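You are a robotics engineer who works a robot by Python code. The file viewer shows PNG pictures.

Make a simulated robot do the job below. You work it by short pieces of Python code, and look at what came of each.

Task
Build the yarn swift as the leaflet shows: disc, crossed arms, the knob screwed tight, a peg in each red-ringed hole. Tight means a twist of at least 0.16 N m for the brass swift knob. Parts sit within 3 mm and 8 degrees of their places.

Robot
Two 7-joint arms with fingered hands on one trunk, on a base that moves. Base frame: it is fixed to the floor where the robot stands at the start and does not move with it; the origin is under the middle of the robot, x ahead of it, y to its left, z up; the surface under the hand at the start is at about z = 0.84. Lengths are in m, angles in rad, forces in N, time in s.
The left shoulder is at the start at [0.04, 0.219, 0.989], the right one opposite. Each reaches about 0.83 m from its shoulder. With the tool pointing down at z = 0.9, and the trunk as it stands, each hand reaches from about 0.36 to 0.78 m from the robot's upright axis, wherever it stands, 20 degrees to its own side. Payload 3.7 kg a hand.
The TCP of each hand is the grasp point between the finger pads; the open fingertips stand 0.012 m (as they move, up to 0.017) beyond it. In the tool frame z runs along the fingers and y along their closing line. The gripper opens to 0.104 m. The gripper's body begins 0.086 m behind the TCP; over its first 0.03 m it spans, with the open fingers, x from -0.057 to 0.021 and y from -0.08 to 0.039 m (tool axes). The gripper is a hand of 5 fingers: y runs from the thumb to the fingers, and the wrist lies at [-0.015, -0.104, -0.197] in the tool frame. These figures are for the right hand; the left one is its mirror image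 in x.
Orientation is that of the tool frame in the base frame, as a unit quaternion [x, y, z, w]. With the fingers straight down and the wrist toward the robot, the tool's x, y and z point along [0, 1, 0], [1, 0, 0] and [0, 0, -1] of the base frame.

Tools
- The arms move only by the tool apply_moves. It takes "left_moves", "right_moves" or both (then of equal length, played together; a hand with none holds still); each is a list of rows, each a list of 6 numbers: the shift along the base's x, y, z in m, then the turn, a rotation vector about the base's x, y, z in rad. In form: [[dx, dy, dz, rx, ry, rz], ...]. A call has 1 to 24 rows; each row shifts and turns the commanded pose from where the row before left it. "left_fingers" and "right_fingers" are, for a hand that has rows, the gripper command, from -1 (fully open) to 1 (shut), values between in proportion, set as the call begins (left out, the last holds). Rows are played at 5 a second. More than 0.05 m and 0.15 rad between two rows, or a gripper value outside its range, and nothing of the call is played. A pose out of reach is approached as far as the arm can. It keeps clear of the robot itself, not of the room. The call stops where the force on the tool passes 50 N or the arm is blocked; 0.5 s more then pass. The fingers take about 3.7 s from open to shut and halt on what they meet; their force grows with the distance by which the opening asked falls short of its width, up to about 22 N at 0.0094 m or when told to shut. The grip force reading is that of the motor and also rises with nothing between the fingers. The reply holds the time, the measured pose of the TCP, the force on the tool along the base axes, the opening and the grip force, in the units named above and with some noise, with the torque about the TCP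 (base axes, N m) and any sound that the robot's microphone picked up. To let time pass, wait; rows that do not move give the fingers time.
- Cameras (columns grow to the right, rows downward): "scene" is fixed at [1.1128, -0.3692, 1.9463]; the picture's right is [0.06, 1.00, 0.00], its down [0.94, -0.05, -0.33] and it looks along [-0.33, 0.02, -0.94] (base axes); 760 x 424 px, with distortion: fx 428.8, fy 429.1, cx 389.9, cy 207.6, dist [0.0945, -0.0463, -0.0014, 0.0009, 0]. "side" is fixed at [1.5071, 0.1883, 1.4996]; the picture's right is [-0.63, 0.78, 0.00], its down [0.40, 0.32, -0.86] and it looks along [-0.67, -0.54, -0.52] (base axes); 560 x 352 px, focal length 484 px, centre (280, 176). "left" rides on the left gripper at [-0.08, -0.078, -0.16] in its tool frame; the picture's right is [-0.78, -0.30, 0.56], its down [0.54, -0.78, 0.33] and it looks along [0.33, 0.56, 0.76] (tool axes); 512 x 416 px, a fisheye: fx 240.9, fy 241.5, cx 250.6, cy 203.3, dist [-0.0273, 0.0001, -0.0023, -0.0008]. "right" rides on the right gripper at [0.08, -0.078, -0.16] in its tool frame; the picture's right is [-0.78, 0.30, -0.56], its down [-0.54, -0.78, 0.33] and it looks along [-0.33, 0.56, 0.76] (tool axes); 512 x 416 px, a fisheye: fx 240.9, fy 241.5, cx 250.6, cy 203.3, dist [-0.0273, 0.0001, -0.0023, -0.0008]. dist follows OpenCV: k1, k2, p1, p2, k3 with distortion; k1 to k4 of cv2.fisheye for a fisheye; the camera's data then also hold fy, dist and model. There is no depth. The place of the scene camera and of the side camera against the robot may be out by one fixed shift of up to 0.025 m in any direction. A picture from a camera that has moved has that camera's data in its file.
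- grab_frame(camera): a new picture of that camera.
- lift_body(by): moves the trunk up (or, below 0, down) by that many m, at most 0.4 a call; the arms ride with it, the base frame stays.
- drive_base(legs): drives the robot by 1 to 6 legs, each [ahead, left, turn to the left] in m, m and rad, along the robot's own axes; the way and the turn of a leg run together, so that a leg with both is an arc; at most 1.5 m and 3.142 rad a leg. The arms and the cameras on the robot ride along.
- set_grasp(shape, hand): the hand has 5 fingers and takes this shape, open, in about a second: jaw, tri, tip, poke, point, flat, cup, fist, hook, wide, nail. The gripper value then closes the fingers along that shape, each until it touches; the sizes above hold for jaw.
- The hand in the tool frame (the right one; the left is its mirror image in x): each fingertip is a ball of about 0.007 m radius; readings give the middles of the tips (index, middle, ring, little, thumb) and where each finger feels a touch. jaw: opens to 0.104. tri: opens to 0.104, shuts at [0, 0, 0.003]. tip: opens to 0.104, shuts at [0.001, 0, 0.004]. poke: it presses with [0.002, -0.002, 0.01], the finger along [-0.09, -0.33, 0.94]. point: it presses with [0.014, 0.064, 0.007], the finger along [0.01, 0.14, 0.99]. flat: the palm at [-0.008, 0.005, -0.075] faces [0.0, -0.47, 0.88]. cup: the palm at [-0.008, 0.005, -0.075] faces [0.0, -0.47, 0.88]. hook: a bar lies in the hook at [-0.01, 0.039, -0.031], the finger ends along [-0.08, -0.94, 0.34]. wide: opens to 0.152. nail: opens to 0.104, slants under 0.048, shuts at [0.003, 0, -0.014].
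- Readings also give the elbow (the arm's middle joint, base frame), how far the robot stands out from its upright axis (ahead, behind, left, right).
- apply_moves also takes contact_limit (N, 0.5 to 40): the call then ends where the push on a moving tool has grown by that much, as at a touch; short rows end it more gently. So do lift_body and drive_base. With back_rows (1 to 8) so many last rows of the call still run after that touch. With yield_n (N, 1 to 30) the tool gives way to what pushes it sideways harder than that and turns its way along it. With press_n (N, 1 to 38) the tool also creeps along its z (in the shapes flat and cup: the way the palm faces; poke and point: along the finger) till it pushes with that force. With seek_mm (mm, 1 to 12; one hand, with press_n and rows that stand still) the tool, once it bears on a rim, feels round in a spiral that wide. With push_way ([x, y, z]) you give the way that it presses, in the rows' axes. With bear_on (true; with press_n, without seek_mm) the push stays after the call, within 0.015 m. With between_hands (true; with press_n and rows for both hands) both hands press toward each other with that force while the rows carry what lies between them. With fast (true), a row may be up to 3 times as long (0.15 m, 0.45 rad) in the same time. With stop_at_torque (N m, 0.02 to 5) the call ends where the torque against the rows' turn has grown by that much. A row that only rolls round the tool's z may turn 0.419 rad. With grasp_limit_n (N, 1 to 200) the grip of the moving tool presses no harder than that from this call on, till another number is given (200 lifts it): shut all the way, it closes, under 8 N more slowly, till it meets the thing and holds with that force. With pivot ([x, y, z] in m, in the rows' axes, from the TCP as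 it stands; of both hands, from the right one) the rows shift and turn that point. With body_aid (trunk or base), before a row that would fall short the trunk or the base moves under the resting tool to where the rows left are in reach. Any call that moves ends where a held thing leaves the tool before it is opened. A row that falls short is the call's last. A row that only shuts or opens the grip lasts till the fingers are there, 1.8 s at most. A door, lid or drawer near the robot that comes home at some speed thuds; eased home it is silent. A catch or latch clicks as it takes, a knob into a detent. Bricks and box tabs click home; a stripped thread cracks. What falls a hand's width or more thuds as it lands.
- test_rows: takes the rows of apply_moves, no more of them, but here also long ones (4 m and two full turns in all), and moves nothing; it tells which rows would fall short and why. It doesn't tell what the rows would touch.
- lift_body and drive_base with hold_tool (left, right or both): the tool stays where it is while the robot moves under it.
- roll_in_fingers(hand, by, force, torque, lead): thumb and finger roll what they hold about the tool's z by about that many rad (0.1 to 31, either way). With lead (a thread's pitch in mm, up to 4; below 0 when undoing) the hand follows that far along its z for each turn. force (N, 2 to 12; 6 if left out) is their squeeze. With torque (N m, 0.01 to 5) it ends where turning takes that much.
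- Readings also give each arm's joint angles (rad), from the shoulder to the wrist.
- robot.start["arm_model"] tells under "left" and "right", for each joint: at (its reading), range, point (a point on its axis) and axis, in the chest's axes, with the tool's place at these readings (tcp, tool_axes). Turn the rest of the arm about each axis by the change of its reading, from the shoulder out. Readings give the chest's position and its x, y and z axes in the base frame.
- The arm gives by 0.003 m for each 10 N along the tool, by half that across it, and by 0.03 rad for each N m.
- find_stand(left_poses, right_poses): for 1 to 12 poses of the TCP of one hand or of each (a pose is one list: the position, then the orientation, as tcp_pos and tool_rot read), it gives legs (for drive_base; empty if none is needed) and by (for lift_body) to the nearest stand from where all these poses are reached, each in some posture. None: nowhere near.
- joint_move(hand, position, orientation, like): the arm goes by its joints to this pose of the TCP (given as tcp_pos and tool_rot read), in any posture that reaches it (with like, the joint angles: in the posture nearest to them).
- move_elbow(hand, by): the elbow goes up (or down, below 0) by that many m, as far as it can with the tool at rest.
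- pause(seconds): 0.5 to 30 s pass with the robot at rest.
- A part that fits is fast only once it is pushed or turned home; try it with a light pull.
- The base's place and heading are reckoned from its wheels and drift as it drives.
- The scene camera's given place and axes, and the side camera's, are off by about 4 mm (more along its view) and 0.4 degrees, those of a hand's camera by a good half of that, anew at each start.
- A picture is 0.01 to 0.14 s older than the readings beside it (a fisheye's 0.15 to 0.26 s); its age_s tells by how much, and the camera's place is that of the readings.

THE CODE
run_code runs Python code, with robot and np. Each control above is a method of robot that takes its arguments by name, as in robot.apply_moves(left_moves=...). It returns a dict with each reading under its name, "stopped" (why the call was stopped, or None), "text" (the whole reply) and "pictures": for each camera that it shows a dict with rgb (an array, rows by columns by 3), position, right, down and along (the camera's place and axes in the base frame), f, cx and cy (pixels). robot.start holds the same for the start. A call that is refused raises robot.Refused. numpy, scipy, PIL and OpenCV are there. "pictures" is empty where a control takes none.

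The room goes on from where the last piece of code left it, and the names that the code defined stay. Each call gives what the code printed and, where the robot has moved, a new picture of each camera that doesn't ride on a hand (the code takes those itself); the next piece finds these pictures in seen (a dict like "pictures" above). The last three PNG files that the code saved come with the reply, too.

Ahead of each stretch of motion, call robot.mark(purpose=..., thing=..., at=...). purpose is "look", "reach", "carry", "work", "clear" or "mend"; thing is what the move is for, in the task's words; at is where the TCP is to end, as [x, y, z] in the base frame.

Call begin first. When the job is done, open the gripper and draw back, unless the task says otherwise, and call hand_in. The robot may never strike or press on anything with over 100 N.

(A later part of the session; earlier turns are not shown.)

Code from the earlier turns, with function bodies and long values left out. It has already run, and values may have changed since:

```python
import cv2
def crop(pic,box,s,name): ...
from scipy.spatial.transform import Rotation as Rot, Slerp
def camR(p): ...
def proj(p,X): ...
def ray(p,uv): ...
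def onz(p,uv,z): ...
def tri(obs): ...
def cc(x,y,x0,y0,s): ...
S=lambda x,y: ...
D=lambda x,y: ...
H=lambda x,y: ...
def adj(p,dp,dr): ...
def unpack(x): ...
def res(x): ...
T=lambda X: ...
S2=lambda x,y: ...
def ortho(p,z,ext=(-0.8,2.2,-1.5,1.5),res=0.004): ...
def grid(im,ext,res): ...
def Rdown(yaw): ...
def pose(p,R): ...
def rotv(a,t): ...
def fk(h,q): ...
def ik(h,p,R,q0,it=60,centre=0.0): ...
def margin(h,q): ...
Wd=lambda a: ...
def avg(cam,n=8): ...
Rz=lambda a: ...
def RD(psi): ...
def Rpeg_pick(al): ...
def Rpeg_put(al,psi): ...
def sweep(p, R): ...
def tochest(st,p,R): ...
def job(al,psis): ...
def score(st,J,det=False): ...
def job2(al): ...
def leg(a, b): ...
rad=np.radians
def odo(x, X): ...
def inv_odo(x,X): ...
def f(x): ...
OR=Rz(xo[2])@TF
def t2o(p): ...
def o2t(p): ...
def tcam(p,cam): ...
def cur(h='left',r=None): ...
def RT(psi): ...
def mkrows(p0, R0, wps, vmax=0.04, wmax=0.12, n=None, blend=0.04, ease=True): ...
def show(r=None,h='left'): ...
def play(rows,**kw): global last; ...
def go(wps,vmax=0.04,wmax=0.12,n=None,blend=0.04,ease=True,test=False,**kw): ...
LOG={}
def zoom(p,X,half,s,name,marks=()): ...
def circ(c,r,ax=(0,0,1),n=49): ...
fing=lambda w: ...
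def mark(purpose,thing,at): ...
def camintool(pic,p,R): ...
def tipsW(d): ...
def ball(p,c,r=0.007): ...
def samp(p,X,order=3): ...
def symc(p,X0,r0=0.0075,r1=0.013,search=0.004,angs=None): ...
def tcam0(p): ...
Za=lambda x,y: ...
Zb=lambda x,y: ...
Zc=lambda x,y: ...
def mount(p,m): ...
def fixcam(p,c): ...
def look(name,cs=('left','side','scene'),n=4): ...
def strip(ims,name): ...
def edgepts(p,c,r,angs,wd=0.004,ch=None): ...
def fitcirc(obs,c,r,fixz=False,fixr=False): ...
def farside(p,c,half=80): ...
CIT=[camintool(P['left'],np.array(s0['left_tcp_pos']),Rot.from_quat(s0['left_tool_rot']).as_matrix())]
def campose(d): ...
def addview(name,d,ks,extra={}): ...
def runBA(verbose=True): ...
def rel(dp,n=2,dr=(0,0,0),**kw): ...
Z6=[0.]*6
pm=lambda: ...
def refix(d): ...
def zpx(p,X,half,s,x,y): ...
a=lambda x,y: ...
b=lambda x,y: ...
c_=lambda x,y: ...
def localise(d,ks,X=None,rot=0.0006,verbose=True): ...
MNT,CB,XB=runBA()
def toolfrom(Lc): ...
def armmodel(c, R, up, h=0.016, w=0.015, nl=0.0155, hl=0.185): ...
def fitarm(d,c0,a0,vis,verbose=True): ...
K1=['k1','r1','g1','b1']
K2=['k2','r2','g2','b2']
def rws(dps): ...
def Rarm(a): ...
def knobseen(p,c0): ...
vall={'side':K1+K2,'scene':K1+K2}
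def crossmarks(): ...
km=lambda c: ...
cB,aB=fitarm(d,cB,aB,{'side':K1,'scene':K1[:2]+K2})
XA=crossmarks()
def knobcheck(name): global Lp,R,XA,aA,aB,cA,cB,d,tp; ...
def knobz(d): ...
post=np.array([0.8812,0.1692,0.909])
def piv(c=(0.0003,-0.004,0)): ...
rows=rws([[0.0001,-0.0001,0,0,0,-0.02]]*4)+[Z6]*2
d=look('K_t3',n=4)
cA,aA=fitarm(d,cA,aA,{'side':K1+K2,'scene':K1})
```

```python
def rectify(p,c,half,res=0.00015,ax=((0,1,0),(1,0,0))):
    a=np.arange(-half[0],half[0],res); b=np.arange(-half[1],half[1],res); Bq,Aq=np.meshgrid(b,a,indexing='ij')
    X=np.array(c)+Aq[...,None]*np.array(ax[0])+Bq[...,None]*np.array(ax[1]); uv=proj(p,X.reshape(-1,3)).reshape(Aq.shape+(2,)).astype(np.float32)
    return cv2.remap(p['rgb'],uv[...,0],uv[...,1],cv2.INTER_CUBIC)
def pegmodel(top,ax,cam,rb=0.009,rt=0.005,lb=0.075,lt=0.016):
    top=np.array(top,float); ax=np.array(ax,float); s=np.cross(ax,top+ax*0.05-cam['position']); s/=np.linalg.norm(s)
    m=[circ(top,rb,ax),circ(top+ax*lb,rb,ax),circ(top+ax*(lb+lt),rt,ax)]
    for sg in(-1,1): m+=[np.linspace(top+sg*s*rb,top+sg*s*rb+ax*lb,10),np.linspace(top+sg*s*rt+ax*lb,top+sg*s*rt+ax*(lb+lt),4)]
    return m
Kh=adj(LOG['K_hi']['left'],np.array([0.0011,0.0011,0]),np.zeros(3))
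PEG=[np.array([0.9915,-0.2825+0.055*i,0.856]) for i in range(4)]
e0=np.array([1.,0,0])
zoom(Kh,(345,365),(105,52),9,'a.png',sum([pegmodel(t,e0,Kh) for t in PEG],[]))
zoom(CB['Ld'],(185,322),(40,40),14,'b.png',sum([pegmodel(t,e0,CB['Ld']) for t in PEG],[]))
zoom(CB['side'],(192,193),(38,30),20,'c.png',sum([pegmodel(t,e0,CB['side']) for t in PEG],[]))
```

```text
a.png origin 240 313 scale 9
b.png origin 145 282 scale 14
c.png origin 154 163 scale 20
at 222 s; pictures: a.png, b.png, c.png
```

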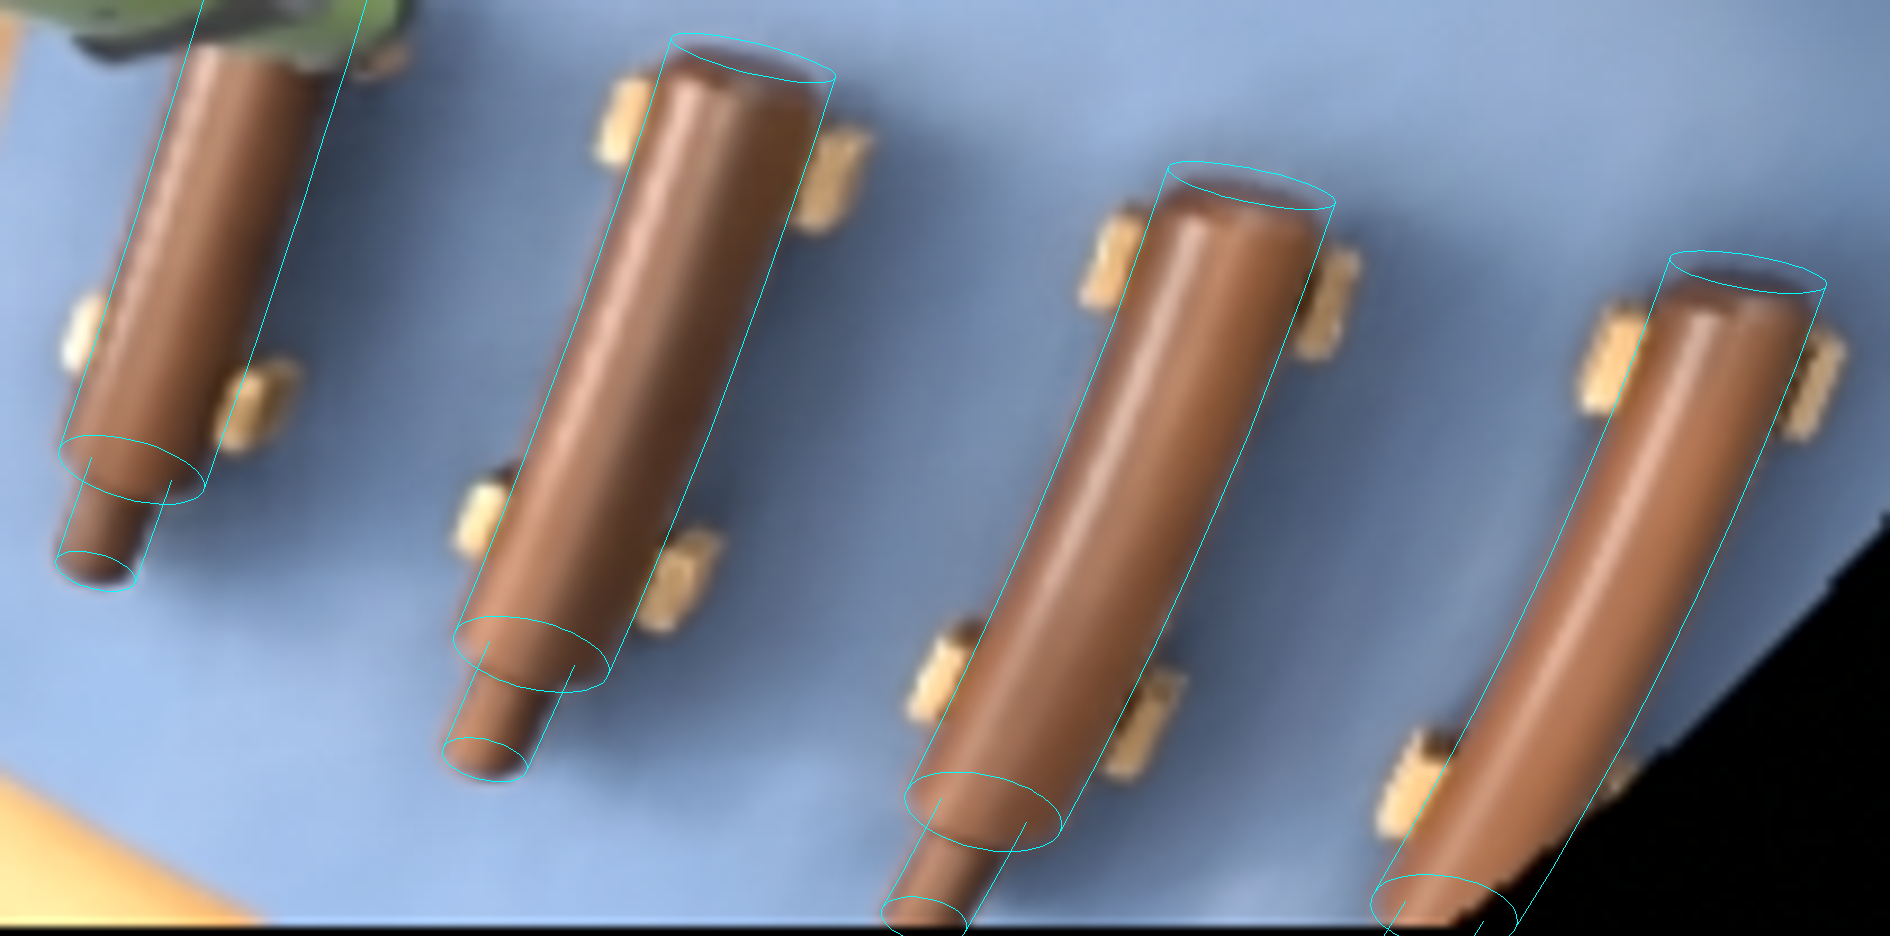

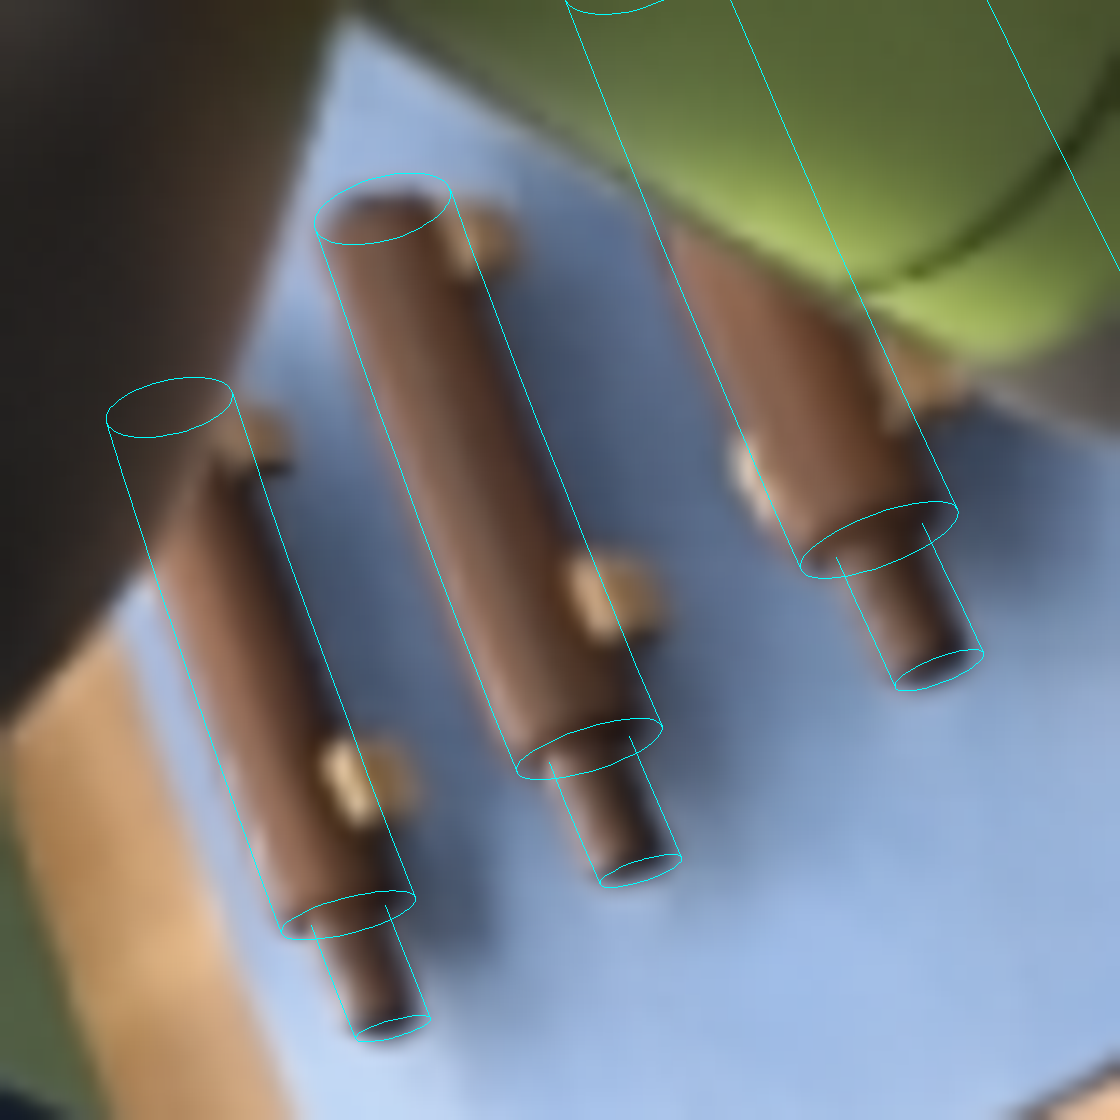

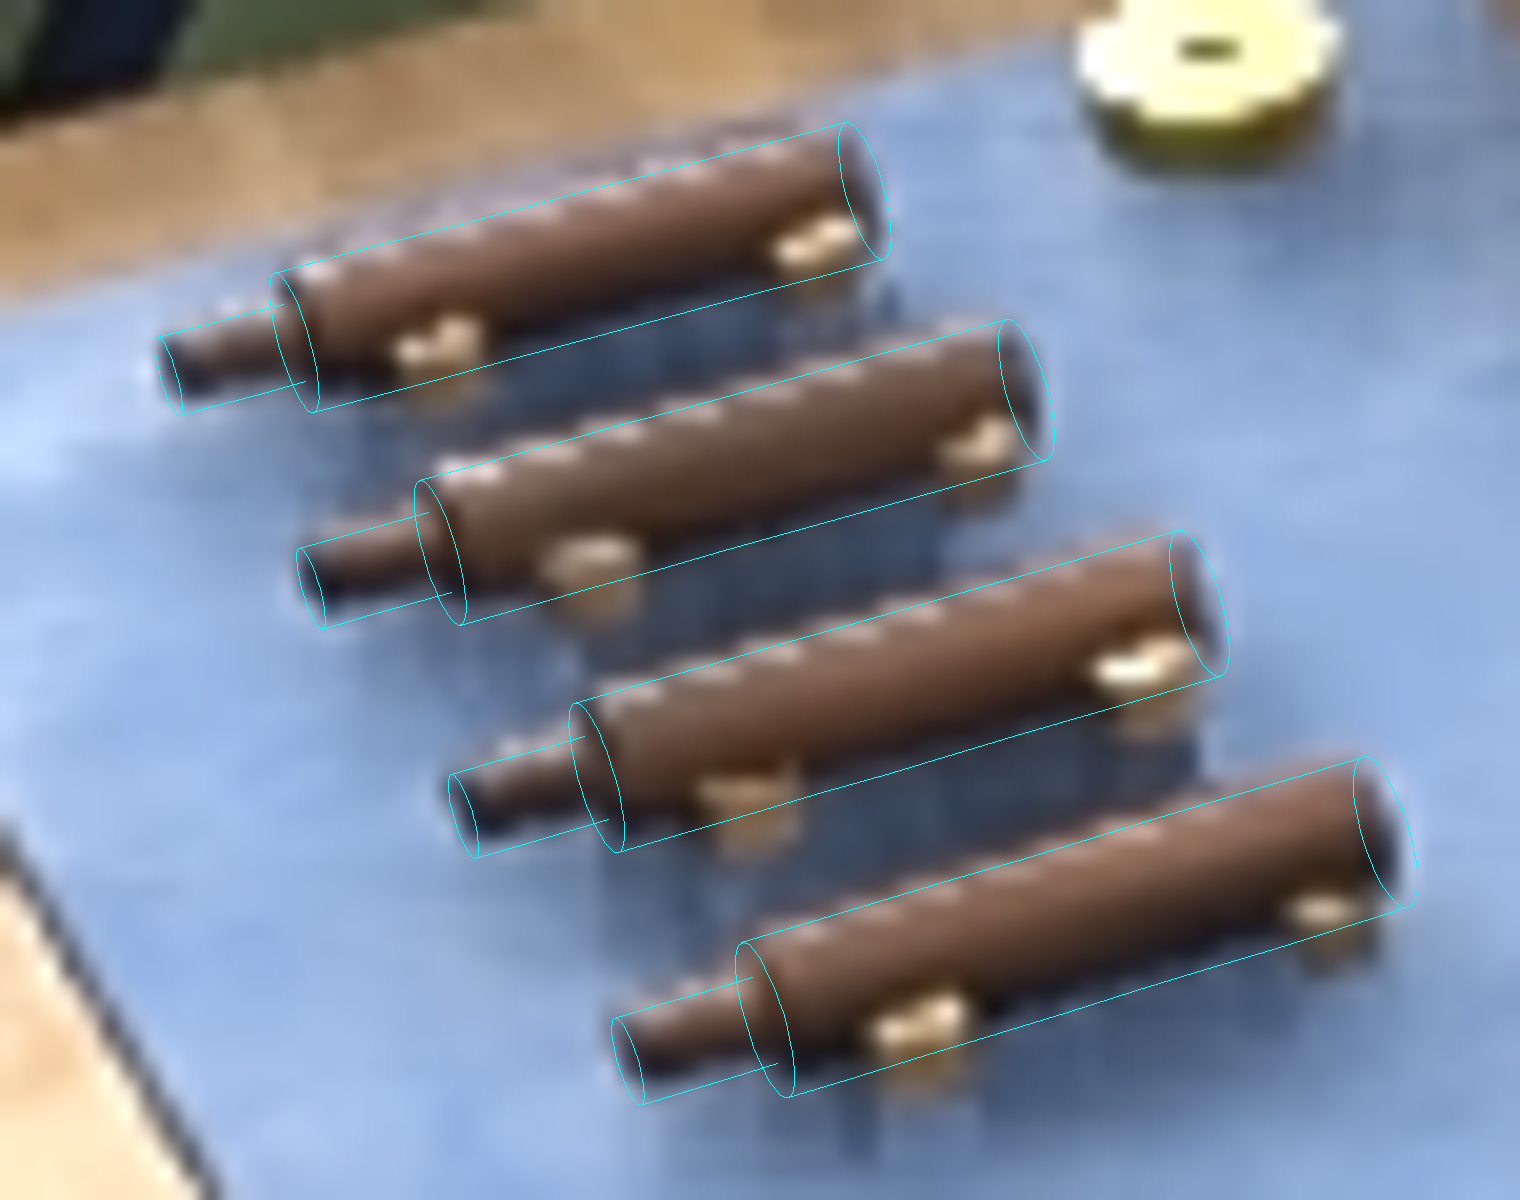

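```python
AL=18
def Rpick(al=AL): return rotv([0,1,0],-rad(al))@RT(90)
def Rput(psi,al=AL): return Rz(rad(psi))@rotv([0,1,0],np.pi/2)@Rpick(al)
PEG=[np.array([0.9925,-0.2825+0.055*i,0.8567]) for i in range(4)]
def pickpos(i): return np.array([1.023,PEG[i][1]-0.001,0.862])
p,R=cur()
mark('clear','knob',[p[0],p[1],0.95])
play([Z6],left_fingers=fing(0.04))
p,R=cur()
wps=[([p[0],p[1],0.955],R),(pickpos(3)+[0,0.02,0.09],Rpick()),(pickpos(3)+[0,0,0.03],Rpick())]
go(wps,vmax=0.04,wmax=0.13,blend=0.025,test=True)
print(Rpick(),Rput(-45))
```

```text
t 223.4 stop None | pos [0.8796 0.1653 0.9104] z [ 0.0041 -0.0135 -0.9999] y [-0.9523 -0.3052  0.0002]
  F [-0.316   0.0117 -0.4   ] M [-0.022  0.004 -0.01 ] w 0.0404 gf 0.1 tri q [1.101, 0.653, -1.171, 1.583, 0.569, -1.531, 1.332] elbow [ 1.1509 -0.061   1.0846]
  tips [[-0.0085, 0.0264, 0.004], [0.0097, 0.0262, 0.0041], [0.0244, -0.0061, -0.057], [0.0369, -0.0083, -0.063], [-0.0007, -0.0273, 0.0031]]
   left_mean force: [-0.56, -0.13, -0.09] | left joints allow a turn about the tool's z of: [2.269, -1.571] | robot x, y, heading: [1.5402, -0.2778, 2.652] | chest position: [1.5337, -0.2794, 1.1978]
15 every row is in reach
left fingertips at the last pose, as now bent (base frame): [[0.952, -0.546, 0.884], [0.969, -0.551, 0.89], [0.975, -0.518, 0.953], [0.984, -0.519, 0.963], [0.976, -0.496, 0.888]]
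[[ 0.9511 -0.      0.309 ]
 [-0.     -1.      0.    ]
 [ 0.309  -0.     -0.9511]] [[ 0.2185 -0.7071 -0.6725]
 [-0.2185 -0.7071  0.6725]
 [-0.9511  0.     -0.309 ]]
at 223 s; pictures: scene, side
```

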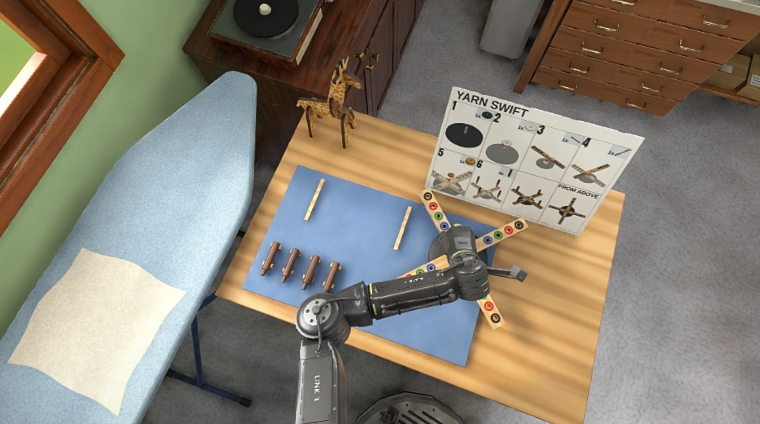

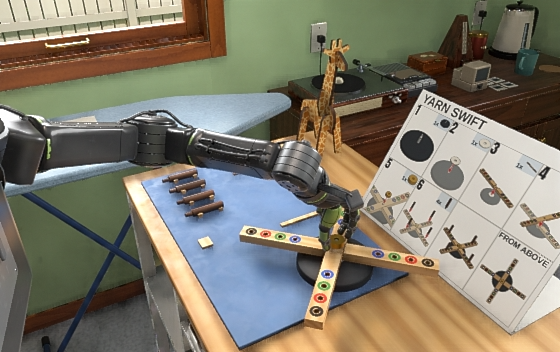

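```python
mark('reach','peg',pickpos(3))
go(wps,vmax=0.04,wmax=0.13,blend=0.025,left_fingers=fing(0.034))
d=look('P1_hi',n=6); CIT.append(camintool(d['raw_left'],*d['pose']))
zoom(d['left'],(256,208),(256,208),2.5,'a.png',list(XA.values())+sum([pegmodel(t,e0,d['left'],lb=0.074) for t in PEG],[]))
kh=np.array([*post[:2],0.9105]); strip([zoom(d['side'],kh,20,20,None,km(kh)),zoom(d['side'],kh,20,20,None)],'b.png')
```

```text
t 226.9 stop None | pos [ 1.0238 -0.1194  0.8916] z [ 0.3049  0.0035 -0.9524] y [-0.0011 -1.     -0.004 ]
  F [-0.433   1.1236 -0.3   ] M [ 0.026  0.018 -0.01 ] w 0.0329 gf 0.1 tri q [1.478, 1.115, -1.813, 1.567, 1.189, -1.862, 2.142] elbow [ 1.2072 -0.1692  1.1802]
  tips [[-0.0087, 0.0243, 0.004], [0.0092, 0.0243, 0.0038], [0.0244, -0.0072, -0.0553], [0.0358, -0.0081, -0.062], [-0.0002, -0.025, 0.0033]]
   left joints allow a turn about the tool's z of: [3.84, -1.396] | robot x, y, heading: [1.5402, -0.2778, 2.652] | chest position: [1.5341, -0.2807, 1.1969]
a.png origin 0 0 scale 2.5
at 227 s; pictures: scene, side, a.png, b.png
```

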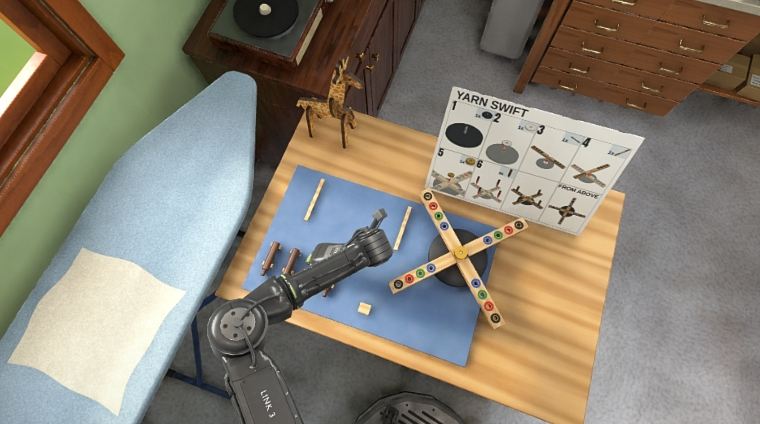

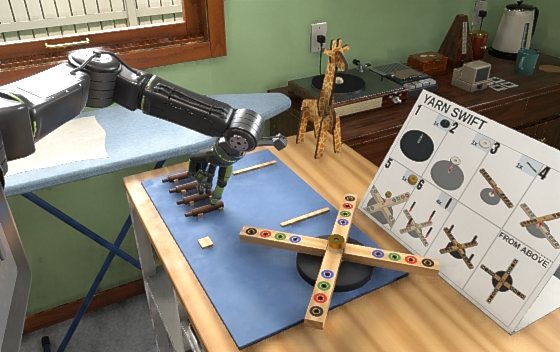

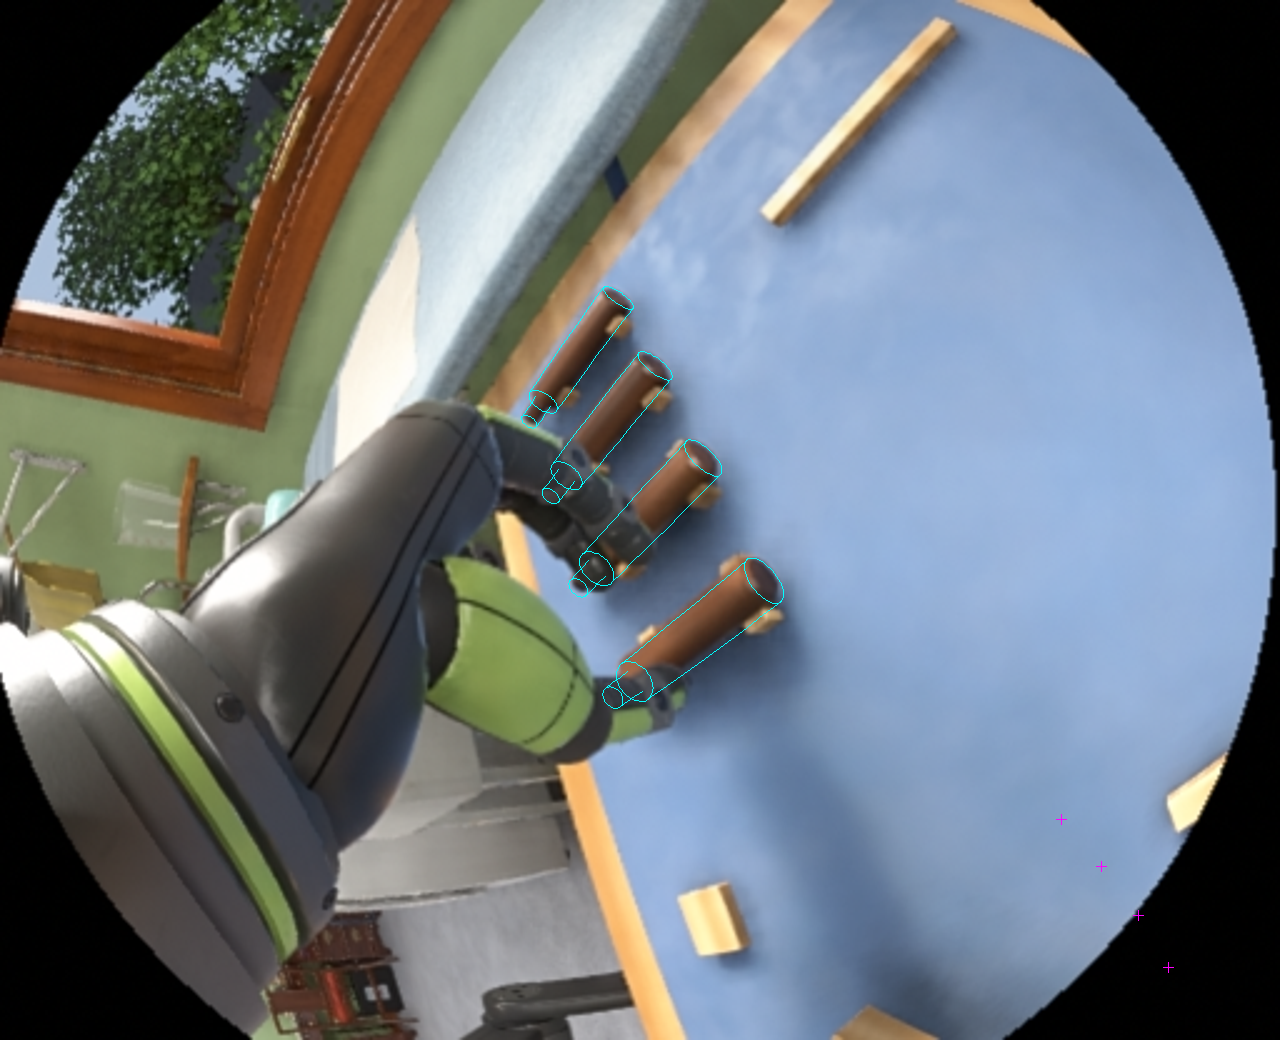

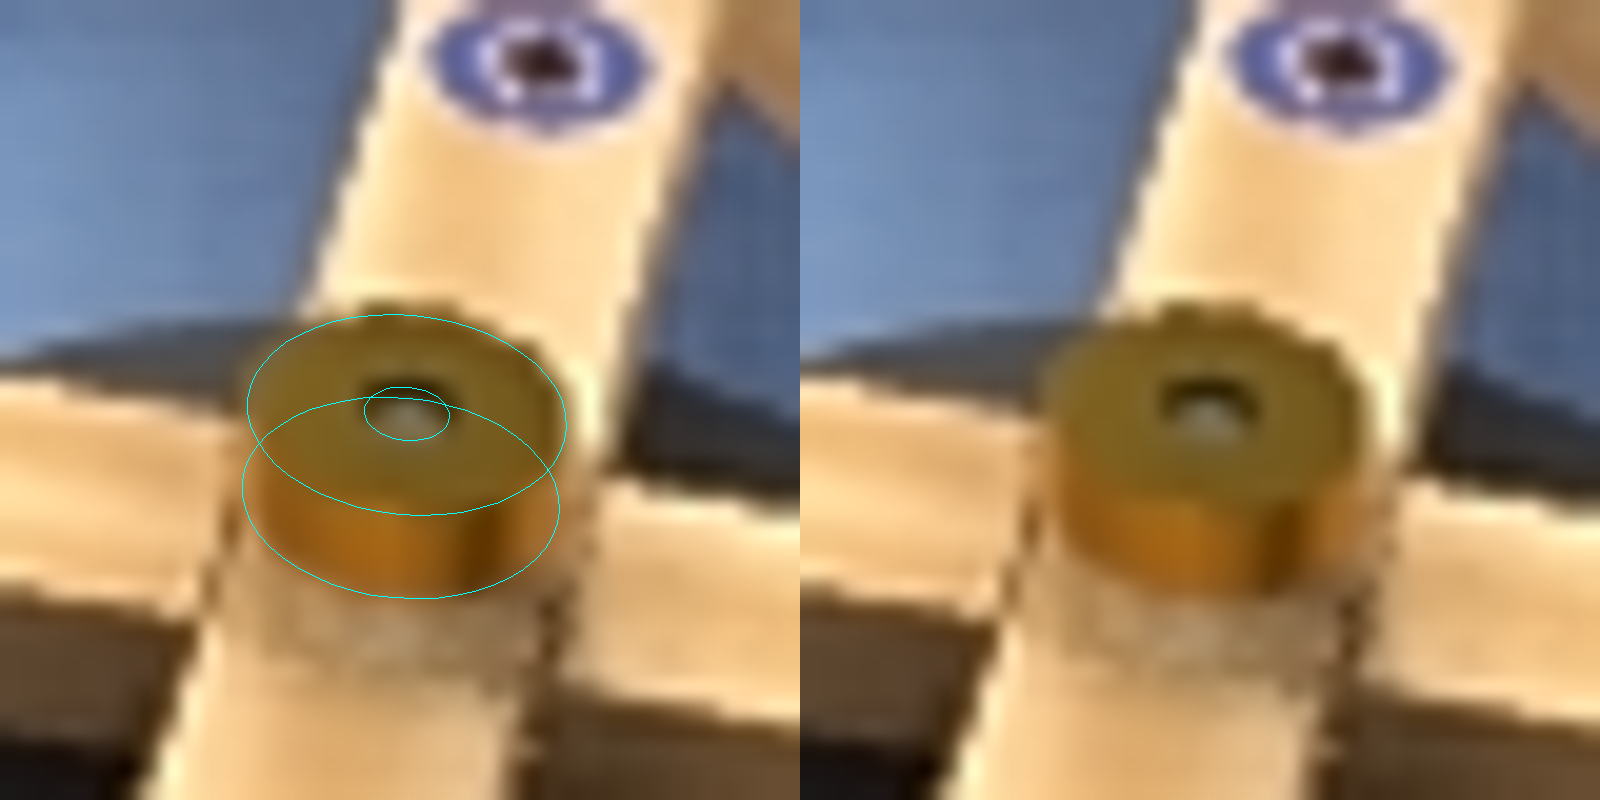

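```python
def pegedges(p,top,ax,ts,r=0.009,wd=0.004,sides=(-1,1),ch=None):
    top=np.array(top,float); out=[]
    for t in ts:
        c=top+ax*t; s=np.cross(ax,c-p['position']); s/=np.linalg.norm(s)
        for sg in sides:
            w=np.linspace(r-wd,r+wd,61); v=samp(p,c+np.outer(w*sg,s))
            g=np.linalg.norm(np.gradient(v,axis=0),axis=1) if ch is None else -np.gradient(v@np.array(ch,float))
            i=g.argmax(); k=np.clip(g-0.5*g[i],0,None)*(np.abs(np.arange(61)-i)<20); out.append((t,sg,(w@k/k.sum()-r)*sg))
    return np.array(out)
tp,R=toolfrom(d['left']); print(tp)
for i in range(4):
    e=pegedges(d['left'],PEG[i],e0,np.linspace(0.02,0.034,6),ch=[1,0,-1]); print(i,np.round(e[e[:,1]<0,2].mean()*1000,2),np.round(e[e[:,1]>0,2].mean()*1000,2))
s=np.cross(e0,PEG[3]-d['left']['position']); print(s/np.linalg.norm(s))
tw=np.array(d['r']['left_fingertips'])@R.T+tp
strip([zoom(d['left'],(272,240),50,9,None,sum([pegmodel(t,e0,d['left'],lb=0.074) for t in PEG],[])),zoom(d['side'],tp-[0,0,0.01],28,16,None,[ball(d['side'],t) for t in tw[[0,1,4]]])],'a.png')
cB,aB=fitarm(d,cB,aB,vall); cA,aA=fitarm(d,cA,aA,vall); XA=crossmarks(); print({k:v for k,v in XA.items() if k[2]=='r'})
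```

```text
[ 1.0235 -0.1195  0.8899]
0 0.84 -1.06
1 -0.53 -0.94
2 -0.55 -1.65
3 -1.29 -2.11
[ 0.      0.9022 -0.4313]
arm centre [0.8813 0.1691 0.8944] yaw 44.55 pitch -0.06 res 0.12 0.05
arm centre [0.8813 0.1692 0.8942] yaw 134.77 pitch -0.04 res 0.18 0.05
{'A_r1': array([0.7828, 0.2685, 0.8942]), 'A_r2': array([0.9797, 0.07  , 0.8943]), 'B_r1': array([0.9809, 0.2672, 0.8942]), 'B_r2': array([0.7817, 0.0711, 0.8945])}
at 227 s; pictures: a.png
```

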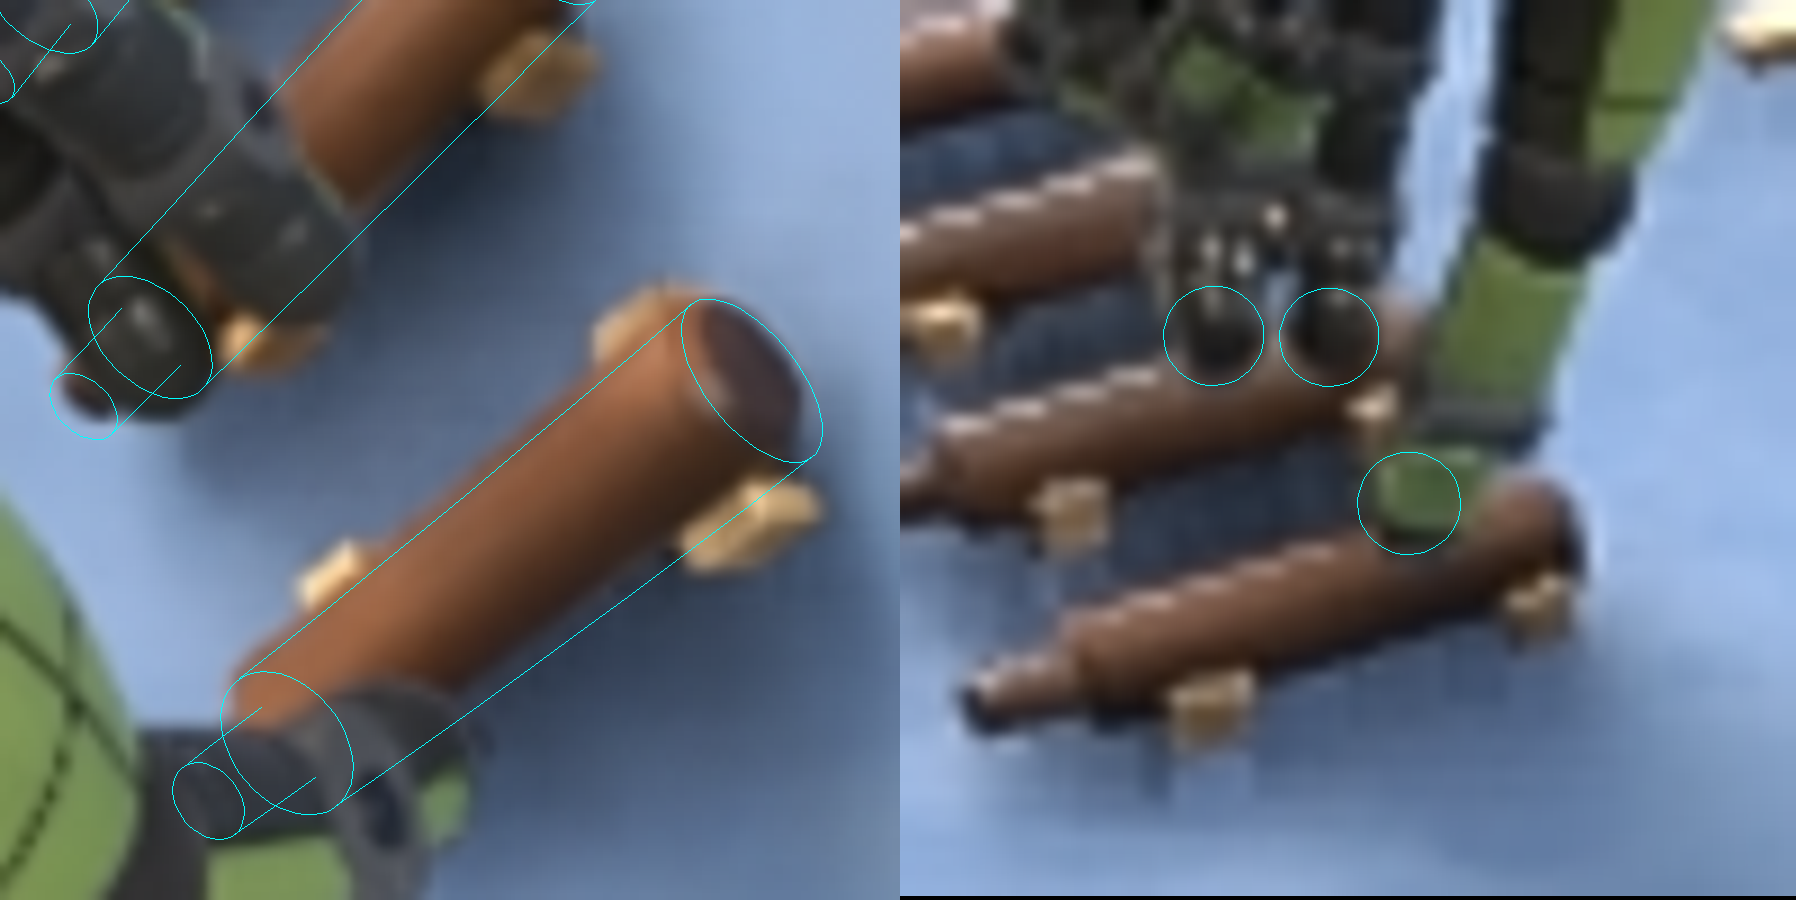

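```python
play(rws([[-0.0004,-0.0008,-0.005]]*2+[[0,0,-0.00485]]*4),contact_limit=3.0)
play([Z6],left_fingers=1.0,grasp_limit_n=14)
d=look('P1_grip',n=4); CIT.append(camintool(d['raw_left'],*d['pose']))
tp,R=toolfrom(d['left']); print(tp)
strip([zoom(d['left'],(260,240),50,9,None,sum([pegmodel(t,e0,d['left'],lb=0.074) for t in PEG],[])),zoom(d['side'],tp-[0,0,0.0],28,16,None,pegmodel(PEG[3],e0,d['side'],lb=0.074))],'a.png')
```

```text
t 228.9 stop stopped in row 6 (left hand): the force on the tool changed by as much as was asked; the commanded pose now lies on the row's line, as far along as the tool got | pos [ 1.0223 -0.121   0.8628] z [ 0.3051  0.0012 -0.9523] y [-0.0033 -1.     -0.0024]
  F [ 0.316  -0.0117  1.2   ] M [ 0.004  0.022 -0.01 ] w 0.0327 gf 0.1 tri q [1.417, 1.091, -1.819, 1.524, 1.169, -1.803, 2.152] elbow [ 1.2033 -0.1668  1.1654]
  tips [[-0.0089, 0.0233, 0.0045], [0.0092, 0.0243, 0.0038], [0.0244, -0.0072, -0.0553], [0.0358, -0.0081, -0.062], [-0.0002, -0.025, 0.0033]]
   left_touch: [[-0.0133, 0.0245, 0.0117], -, -, -, -] | left joints allow a turn about the tool's z of: [3.665, -1.396] | robot x, y, heading: [1.5402, -0.2778, 2.652] | chest position: [1.534, -0.2805, 1.1969] | stopped in row 6 (left hand): the force on the tool changed by as much as was asked; the commanded pose now lies on the row's line, as far along as the tool got
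t 230.8 stop None | pos [ 1.0223 -0.1211  0.8632] z [ 0.3051  0.0012 -0.9523] y [-0.0033 -1.     -0.0024]
  F [ 0.1287 -0.7959  2.7   ] M [ 0.0332 -0.0424  0.02  ] w 0.0091 gf 14.1 tri q [1.417, 1.091, -1.819, 1.522, 1.171, -1.803, 2.15] elbow [ 1.2035 -0.168   1.1691]
  tips [[-0.0084, 0.0091, 0.0035], [0.0096, 0.0083, 0.0022], [0.0241, -0.007, -0.0629], [0.0357, -0.0081, -0.0667], [0.0, -0.0178, 0.0035]]
   left_mean force: [-0.05, -0.71, 1.91] | left_touch: [[-0.0082, 0.0048, 0.0044], [0.0083, 0.0037, 0.0046], -, -, [-0.0005, -0.0117, 0.005]] | left joints allow a turn about the tool's z of: [3.665, -1.396] | robot x, y, heading: [1.5402, -0.2778, 2.652] | chest position: [1.5341, -0.2807, 1.197]
[ 1.0222 -0.1217  0.8639]
at 231 s; pictures: scene, side, a.png
```

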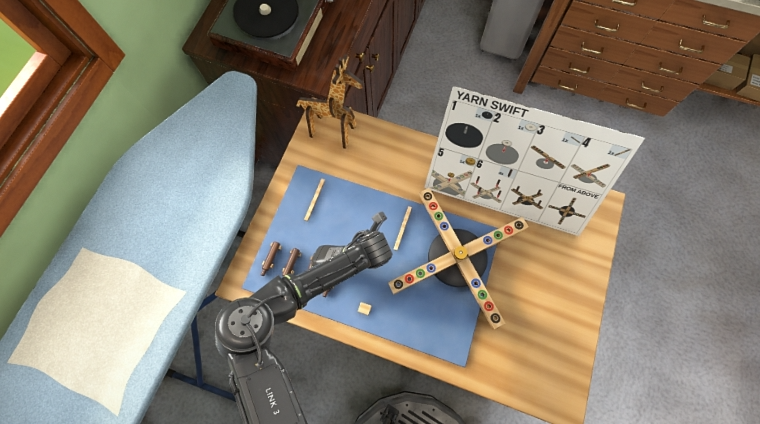

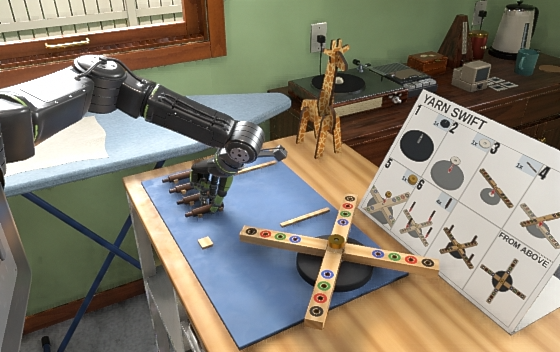

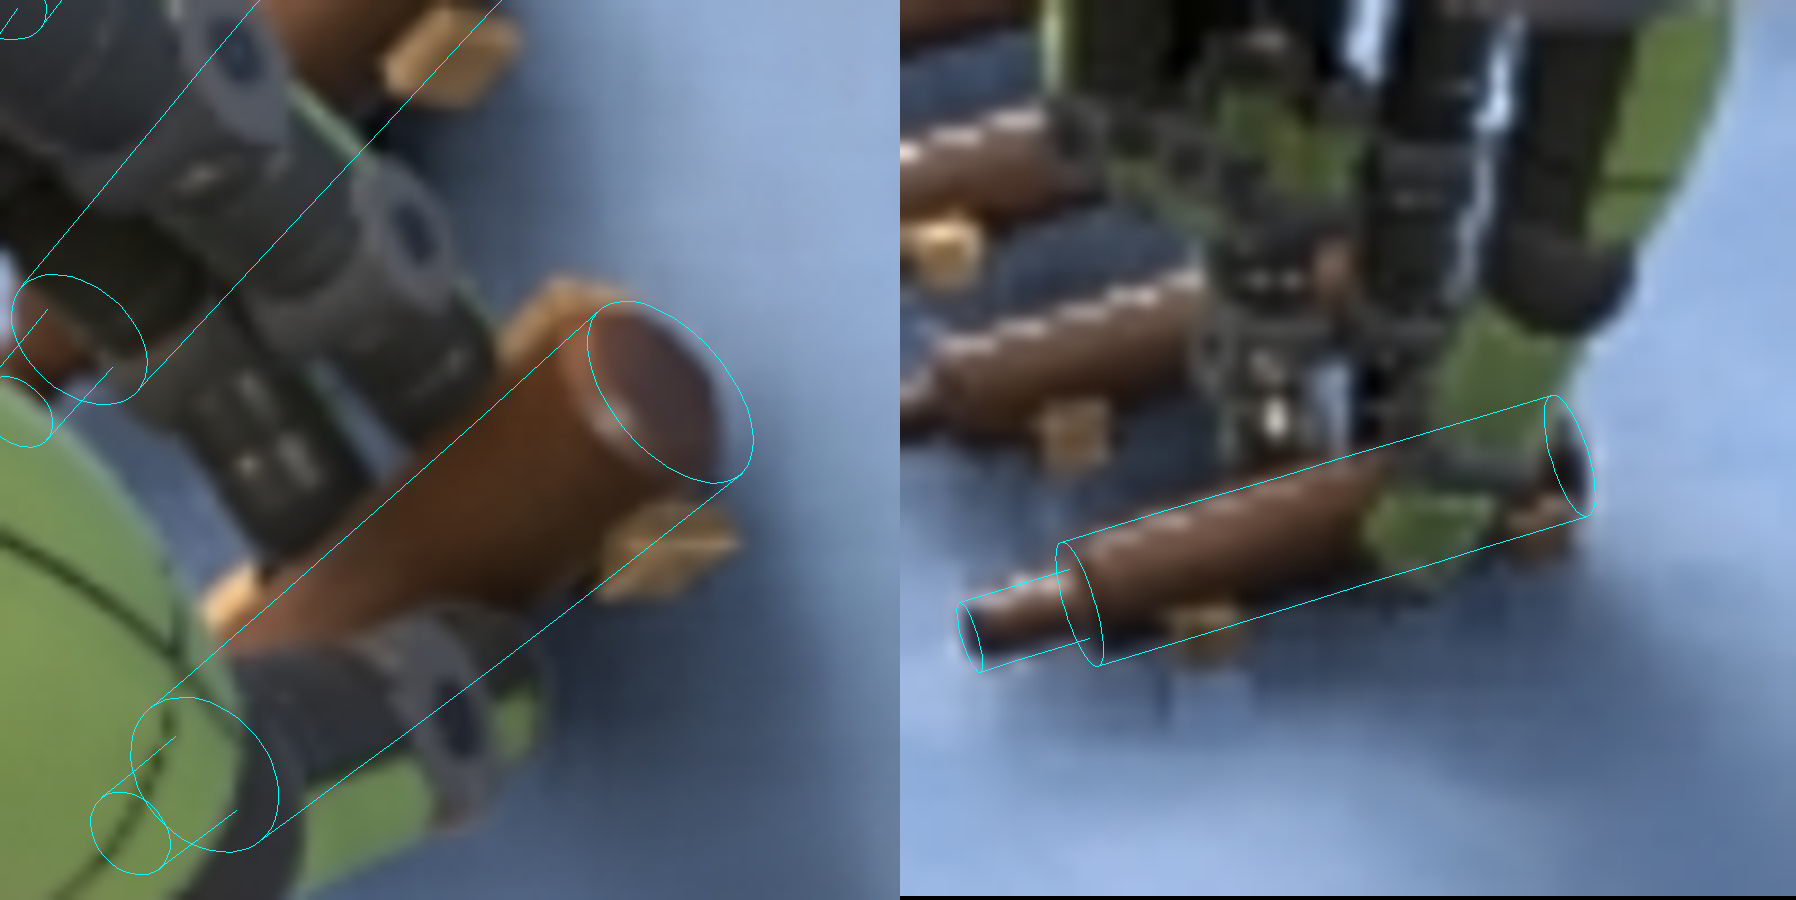

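```python
tcp0=np.array([1.0223,-0.121,0.863]); Rg=cur()[1]
ptop=Rg.T@(PEG[3]-tcp0); pax=Rg.T@e0; ptip=ptop+pax*0.09; print(ptop,pax,ptip)
def carry(hole,psi,above=0.012,test=False):
    p,R=cur(); Rp=Rput(psi); tg=hole+[0,0,above]-Rp@ptip
    wps=[(p+[0,0,0.04],R),(tg+[0,0,0.035],Rp),(tg,Rp)]
    mid=0.5*(wps[0][0]+wps[1][0]); mid[2]=0.99
    wps.insert(1,(mid,Slerp([0,1],Rot.from_matrix([R,Rp]))(0.5).as_matrix()))
    if not test: mark('carry','peg',hole-[0,0,0.016]-Rp@ptip)
    go(wps,vmax=0.035,wmax=0.12,blend=0.02,test=test)
    if test:
        for p,R in mkrows.poses: print('tip',p+R@ptip,'palm',p+R@[0.058,0,-0.06])
carry(XA['A_r1'],-50,test=True)
```

```text
[-0.0303 -0.0034 -0.0031] [ 0.9523 -0.0033  0.3051] [ 0.0554 -0.0037  0.0244]
19 every row is in reach
left fingertips at the last pose, as now bent (base frame): [[0.834, -0.088, 0.972], [0.837, -0.093, 0.956], [0.878, -0.148, 0.962], [0.882, -0.155, 0.952], [0.859, -0.08, 0.965]]
tip [ 1.0825 -0.1176  0.8689] palm [ 1.0592 -0.1214  0.9501]
tip [ 1.0808 -0.1153  0.8901] palm [ 1.0583 -0.1194  0.9714]
tip [ 1.0676 -0.0968  0.9022] palm [ 1.0512 -0.1032  0.9848]
tip [ 1.0501 -0.0731  0.9081] palm [ 1.0415 -0.0826  0.9916]
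tip [ 1.032  -0.0489  0.9141] palm [ 1.0311 -0.0621  0.9976]
tip [ 1.0132 -0.0244  0.9203] palm [ 1.0198 -0.0416  1.0028]
tip [0.9939 0.0004 0.9267] palm [ 1.0077 -0.0209  1.0073]
tip [0.974  0.0257 0.9335] palm [ 0.9945 -0.0001  1.0113]
tip [0.9536 0.0514 0.9406] palm [0.9803 0.021  1.0148]
tip [0.9329 0.0775 0.9432] palm [0.9651 0.0424 1.013 ]
tip [0.9117 0.1039 0.9412] palm [0.9489 0.0643 1.0059]
tip [0.8903 0.1308 0.9396] palm [0.9316 0.0865 0.9985]
tip [0.8686 0.1581 0.9387] palm [0.9133 0.1092 0.9911]
tip [0.8468 0.1857 0.9383] palm [0.894  0.1325 0.9839]
tip [0.8249 0.2137 0.9386] palm [0.8737 0.1563 0.977 ]
tip [0.8031 0.2419 0.9396] palm [0.8526 0.1807 0.9704]
tip [0.7855 0.265  0.9344] palm [0.8348 0.201  0.959 ]
tip [0.7828 0.2685 0.9165] palm [0.8321 0.204  0.94  ]
tip [0.7828 0.2685 0.9062] palm [0.8321 0.204  0.9297]
at 231 s; pictures: scene, side
```

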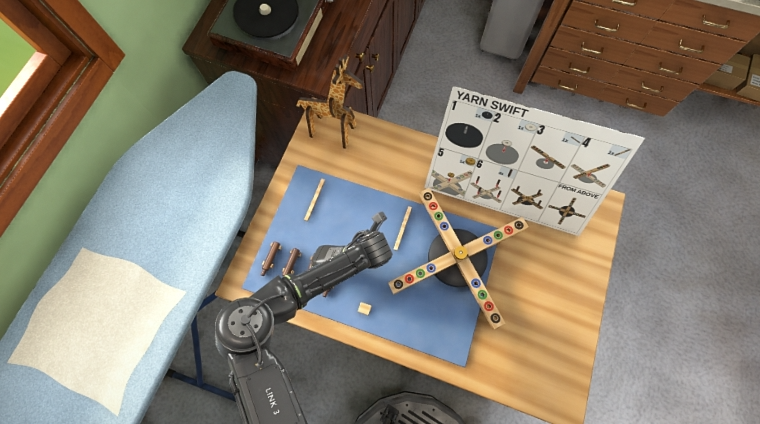

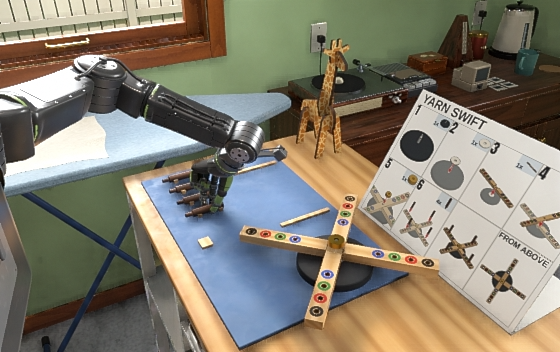

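```python
carry(XA['A_r1'],-40)
d=look('P1_over',n=6); CIT.append(camintool(d['raw_left'],*d['pose']))
tp,R=toolfrom(d['left']); top=tp+R@ptop; ax=R@pax
zoom(d['left'],(256,208),(256,208),2.5,'a.png',list(XA.values())+pegmodel(top,ax,d['left'],lb=0.074))
strip([zoom(d['side'],top+ax*0.06,36,13,None,pegmodel(top,ax,d['side'],lb=0.074)),zoom(d['scene'],top+ax*0.05,26,18,None,pegmodel(top,ax,d['scene'],lb=0.074))],'b.png')
```

```text
t 235.2 stop None | pos [0.7866 0.2623 0.9652] z [-0.7286  0.6112 -0.3092] y [-0.6422 -0.7666 -0.0023]
  F [-0.9527  0.7632  0.4   ] M [ 0.0248 -0.0136 -0.03  ] w 0.0074 gf 14.0 tri q [0.949, 0.539, -1.223, 1.473, -0.262, -1.035, 2.866] elbow [ 1.1607 -0.0304  1.0409]
  tips [[-0.0097, 0.0083, 0.0049], [0.0076, 0.008, 0.0038], [0.0247, -0.0035, -0.0643], [0.0372, -0.0058, -0.0702], [-0.0011, -0.0165, 0.0033]]
   left_touch: [[-0.0088, 0.0048, 0.005], [0.0067, 0.0031, 0.0058], -, -, [-0.0013, -0.0133, 0.0045]] | left joints allow a turn about the tool's z of: [1.222, -3.491] | robot x, y, heading: [1.5402, -0.2778, 2.652] | chest position: [1.5355, -0.2798, 1.1976]
a.png origin 0 0 scale 2.5
at 235 s; pictures: scene, side, a.png, b.png
```

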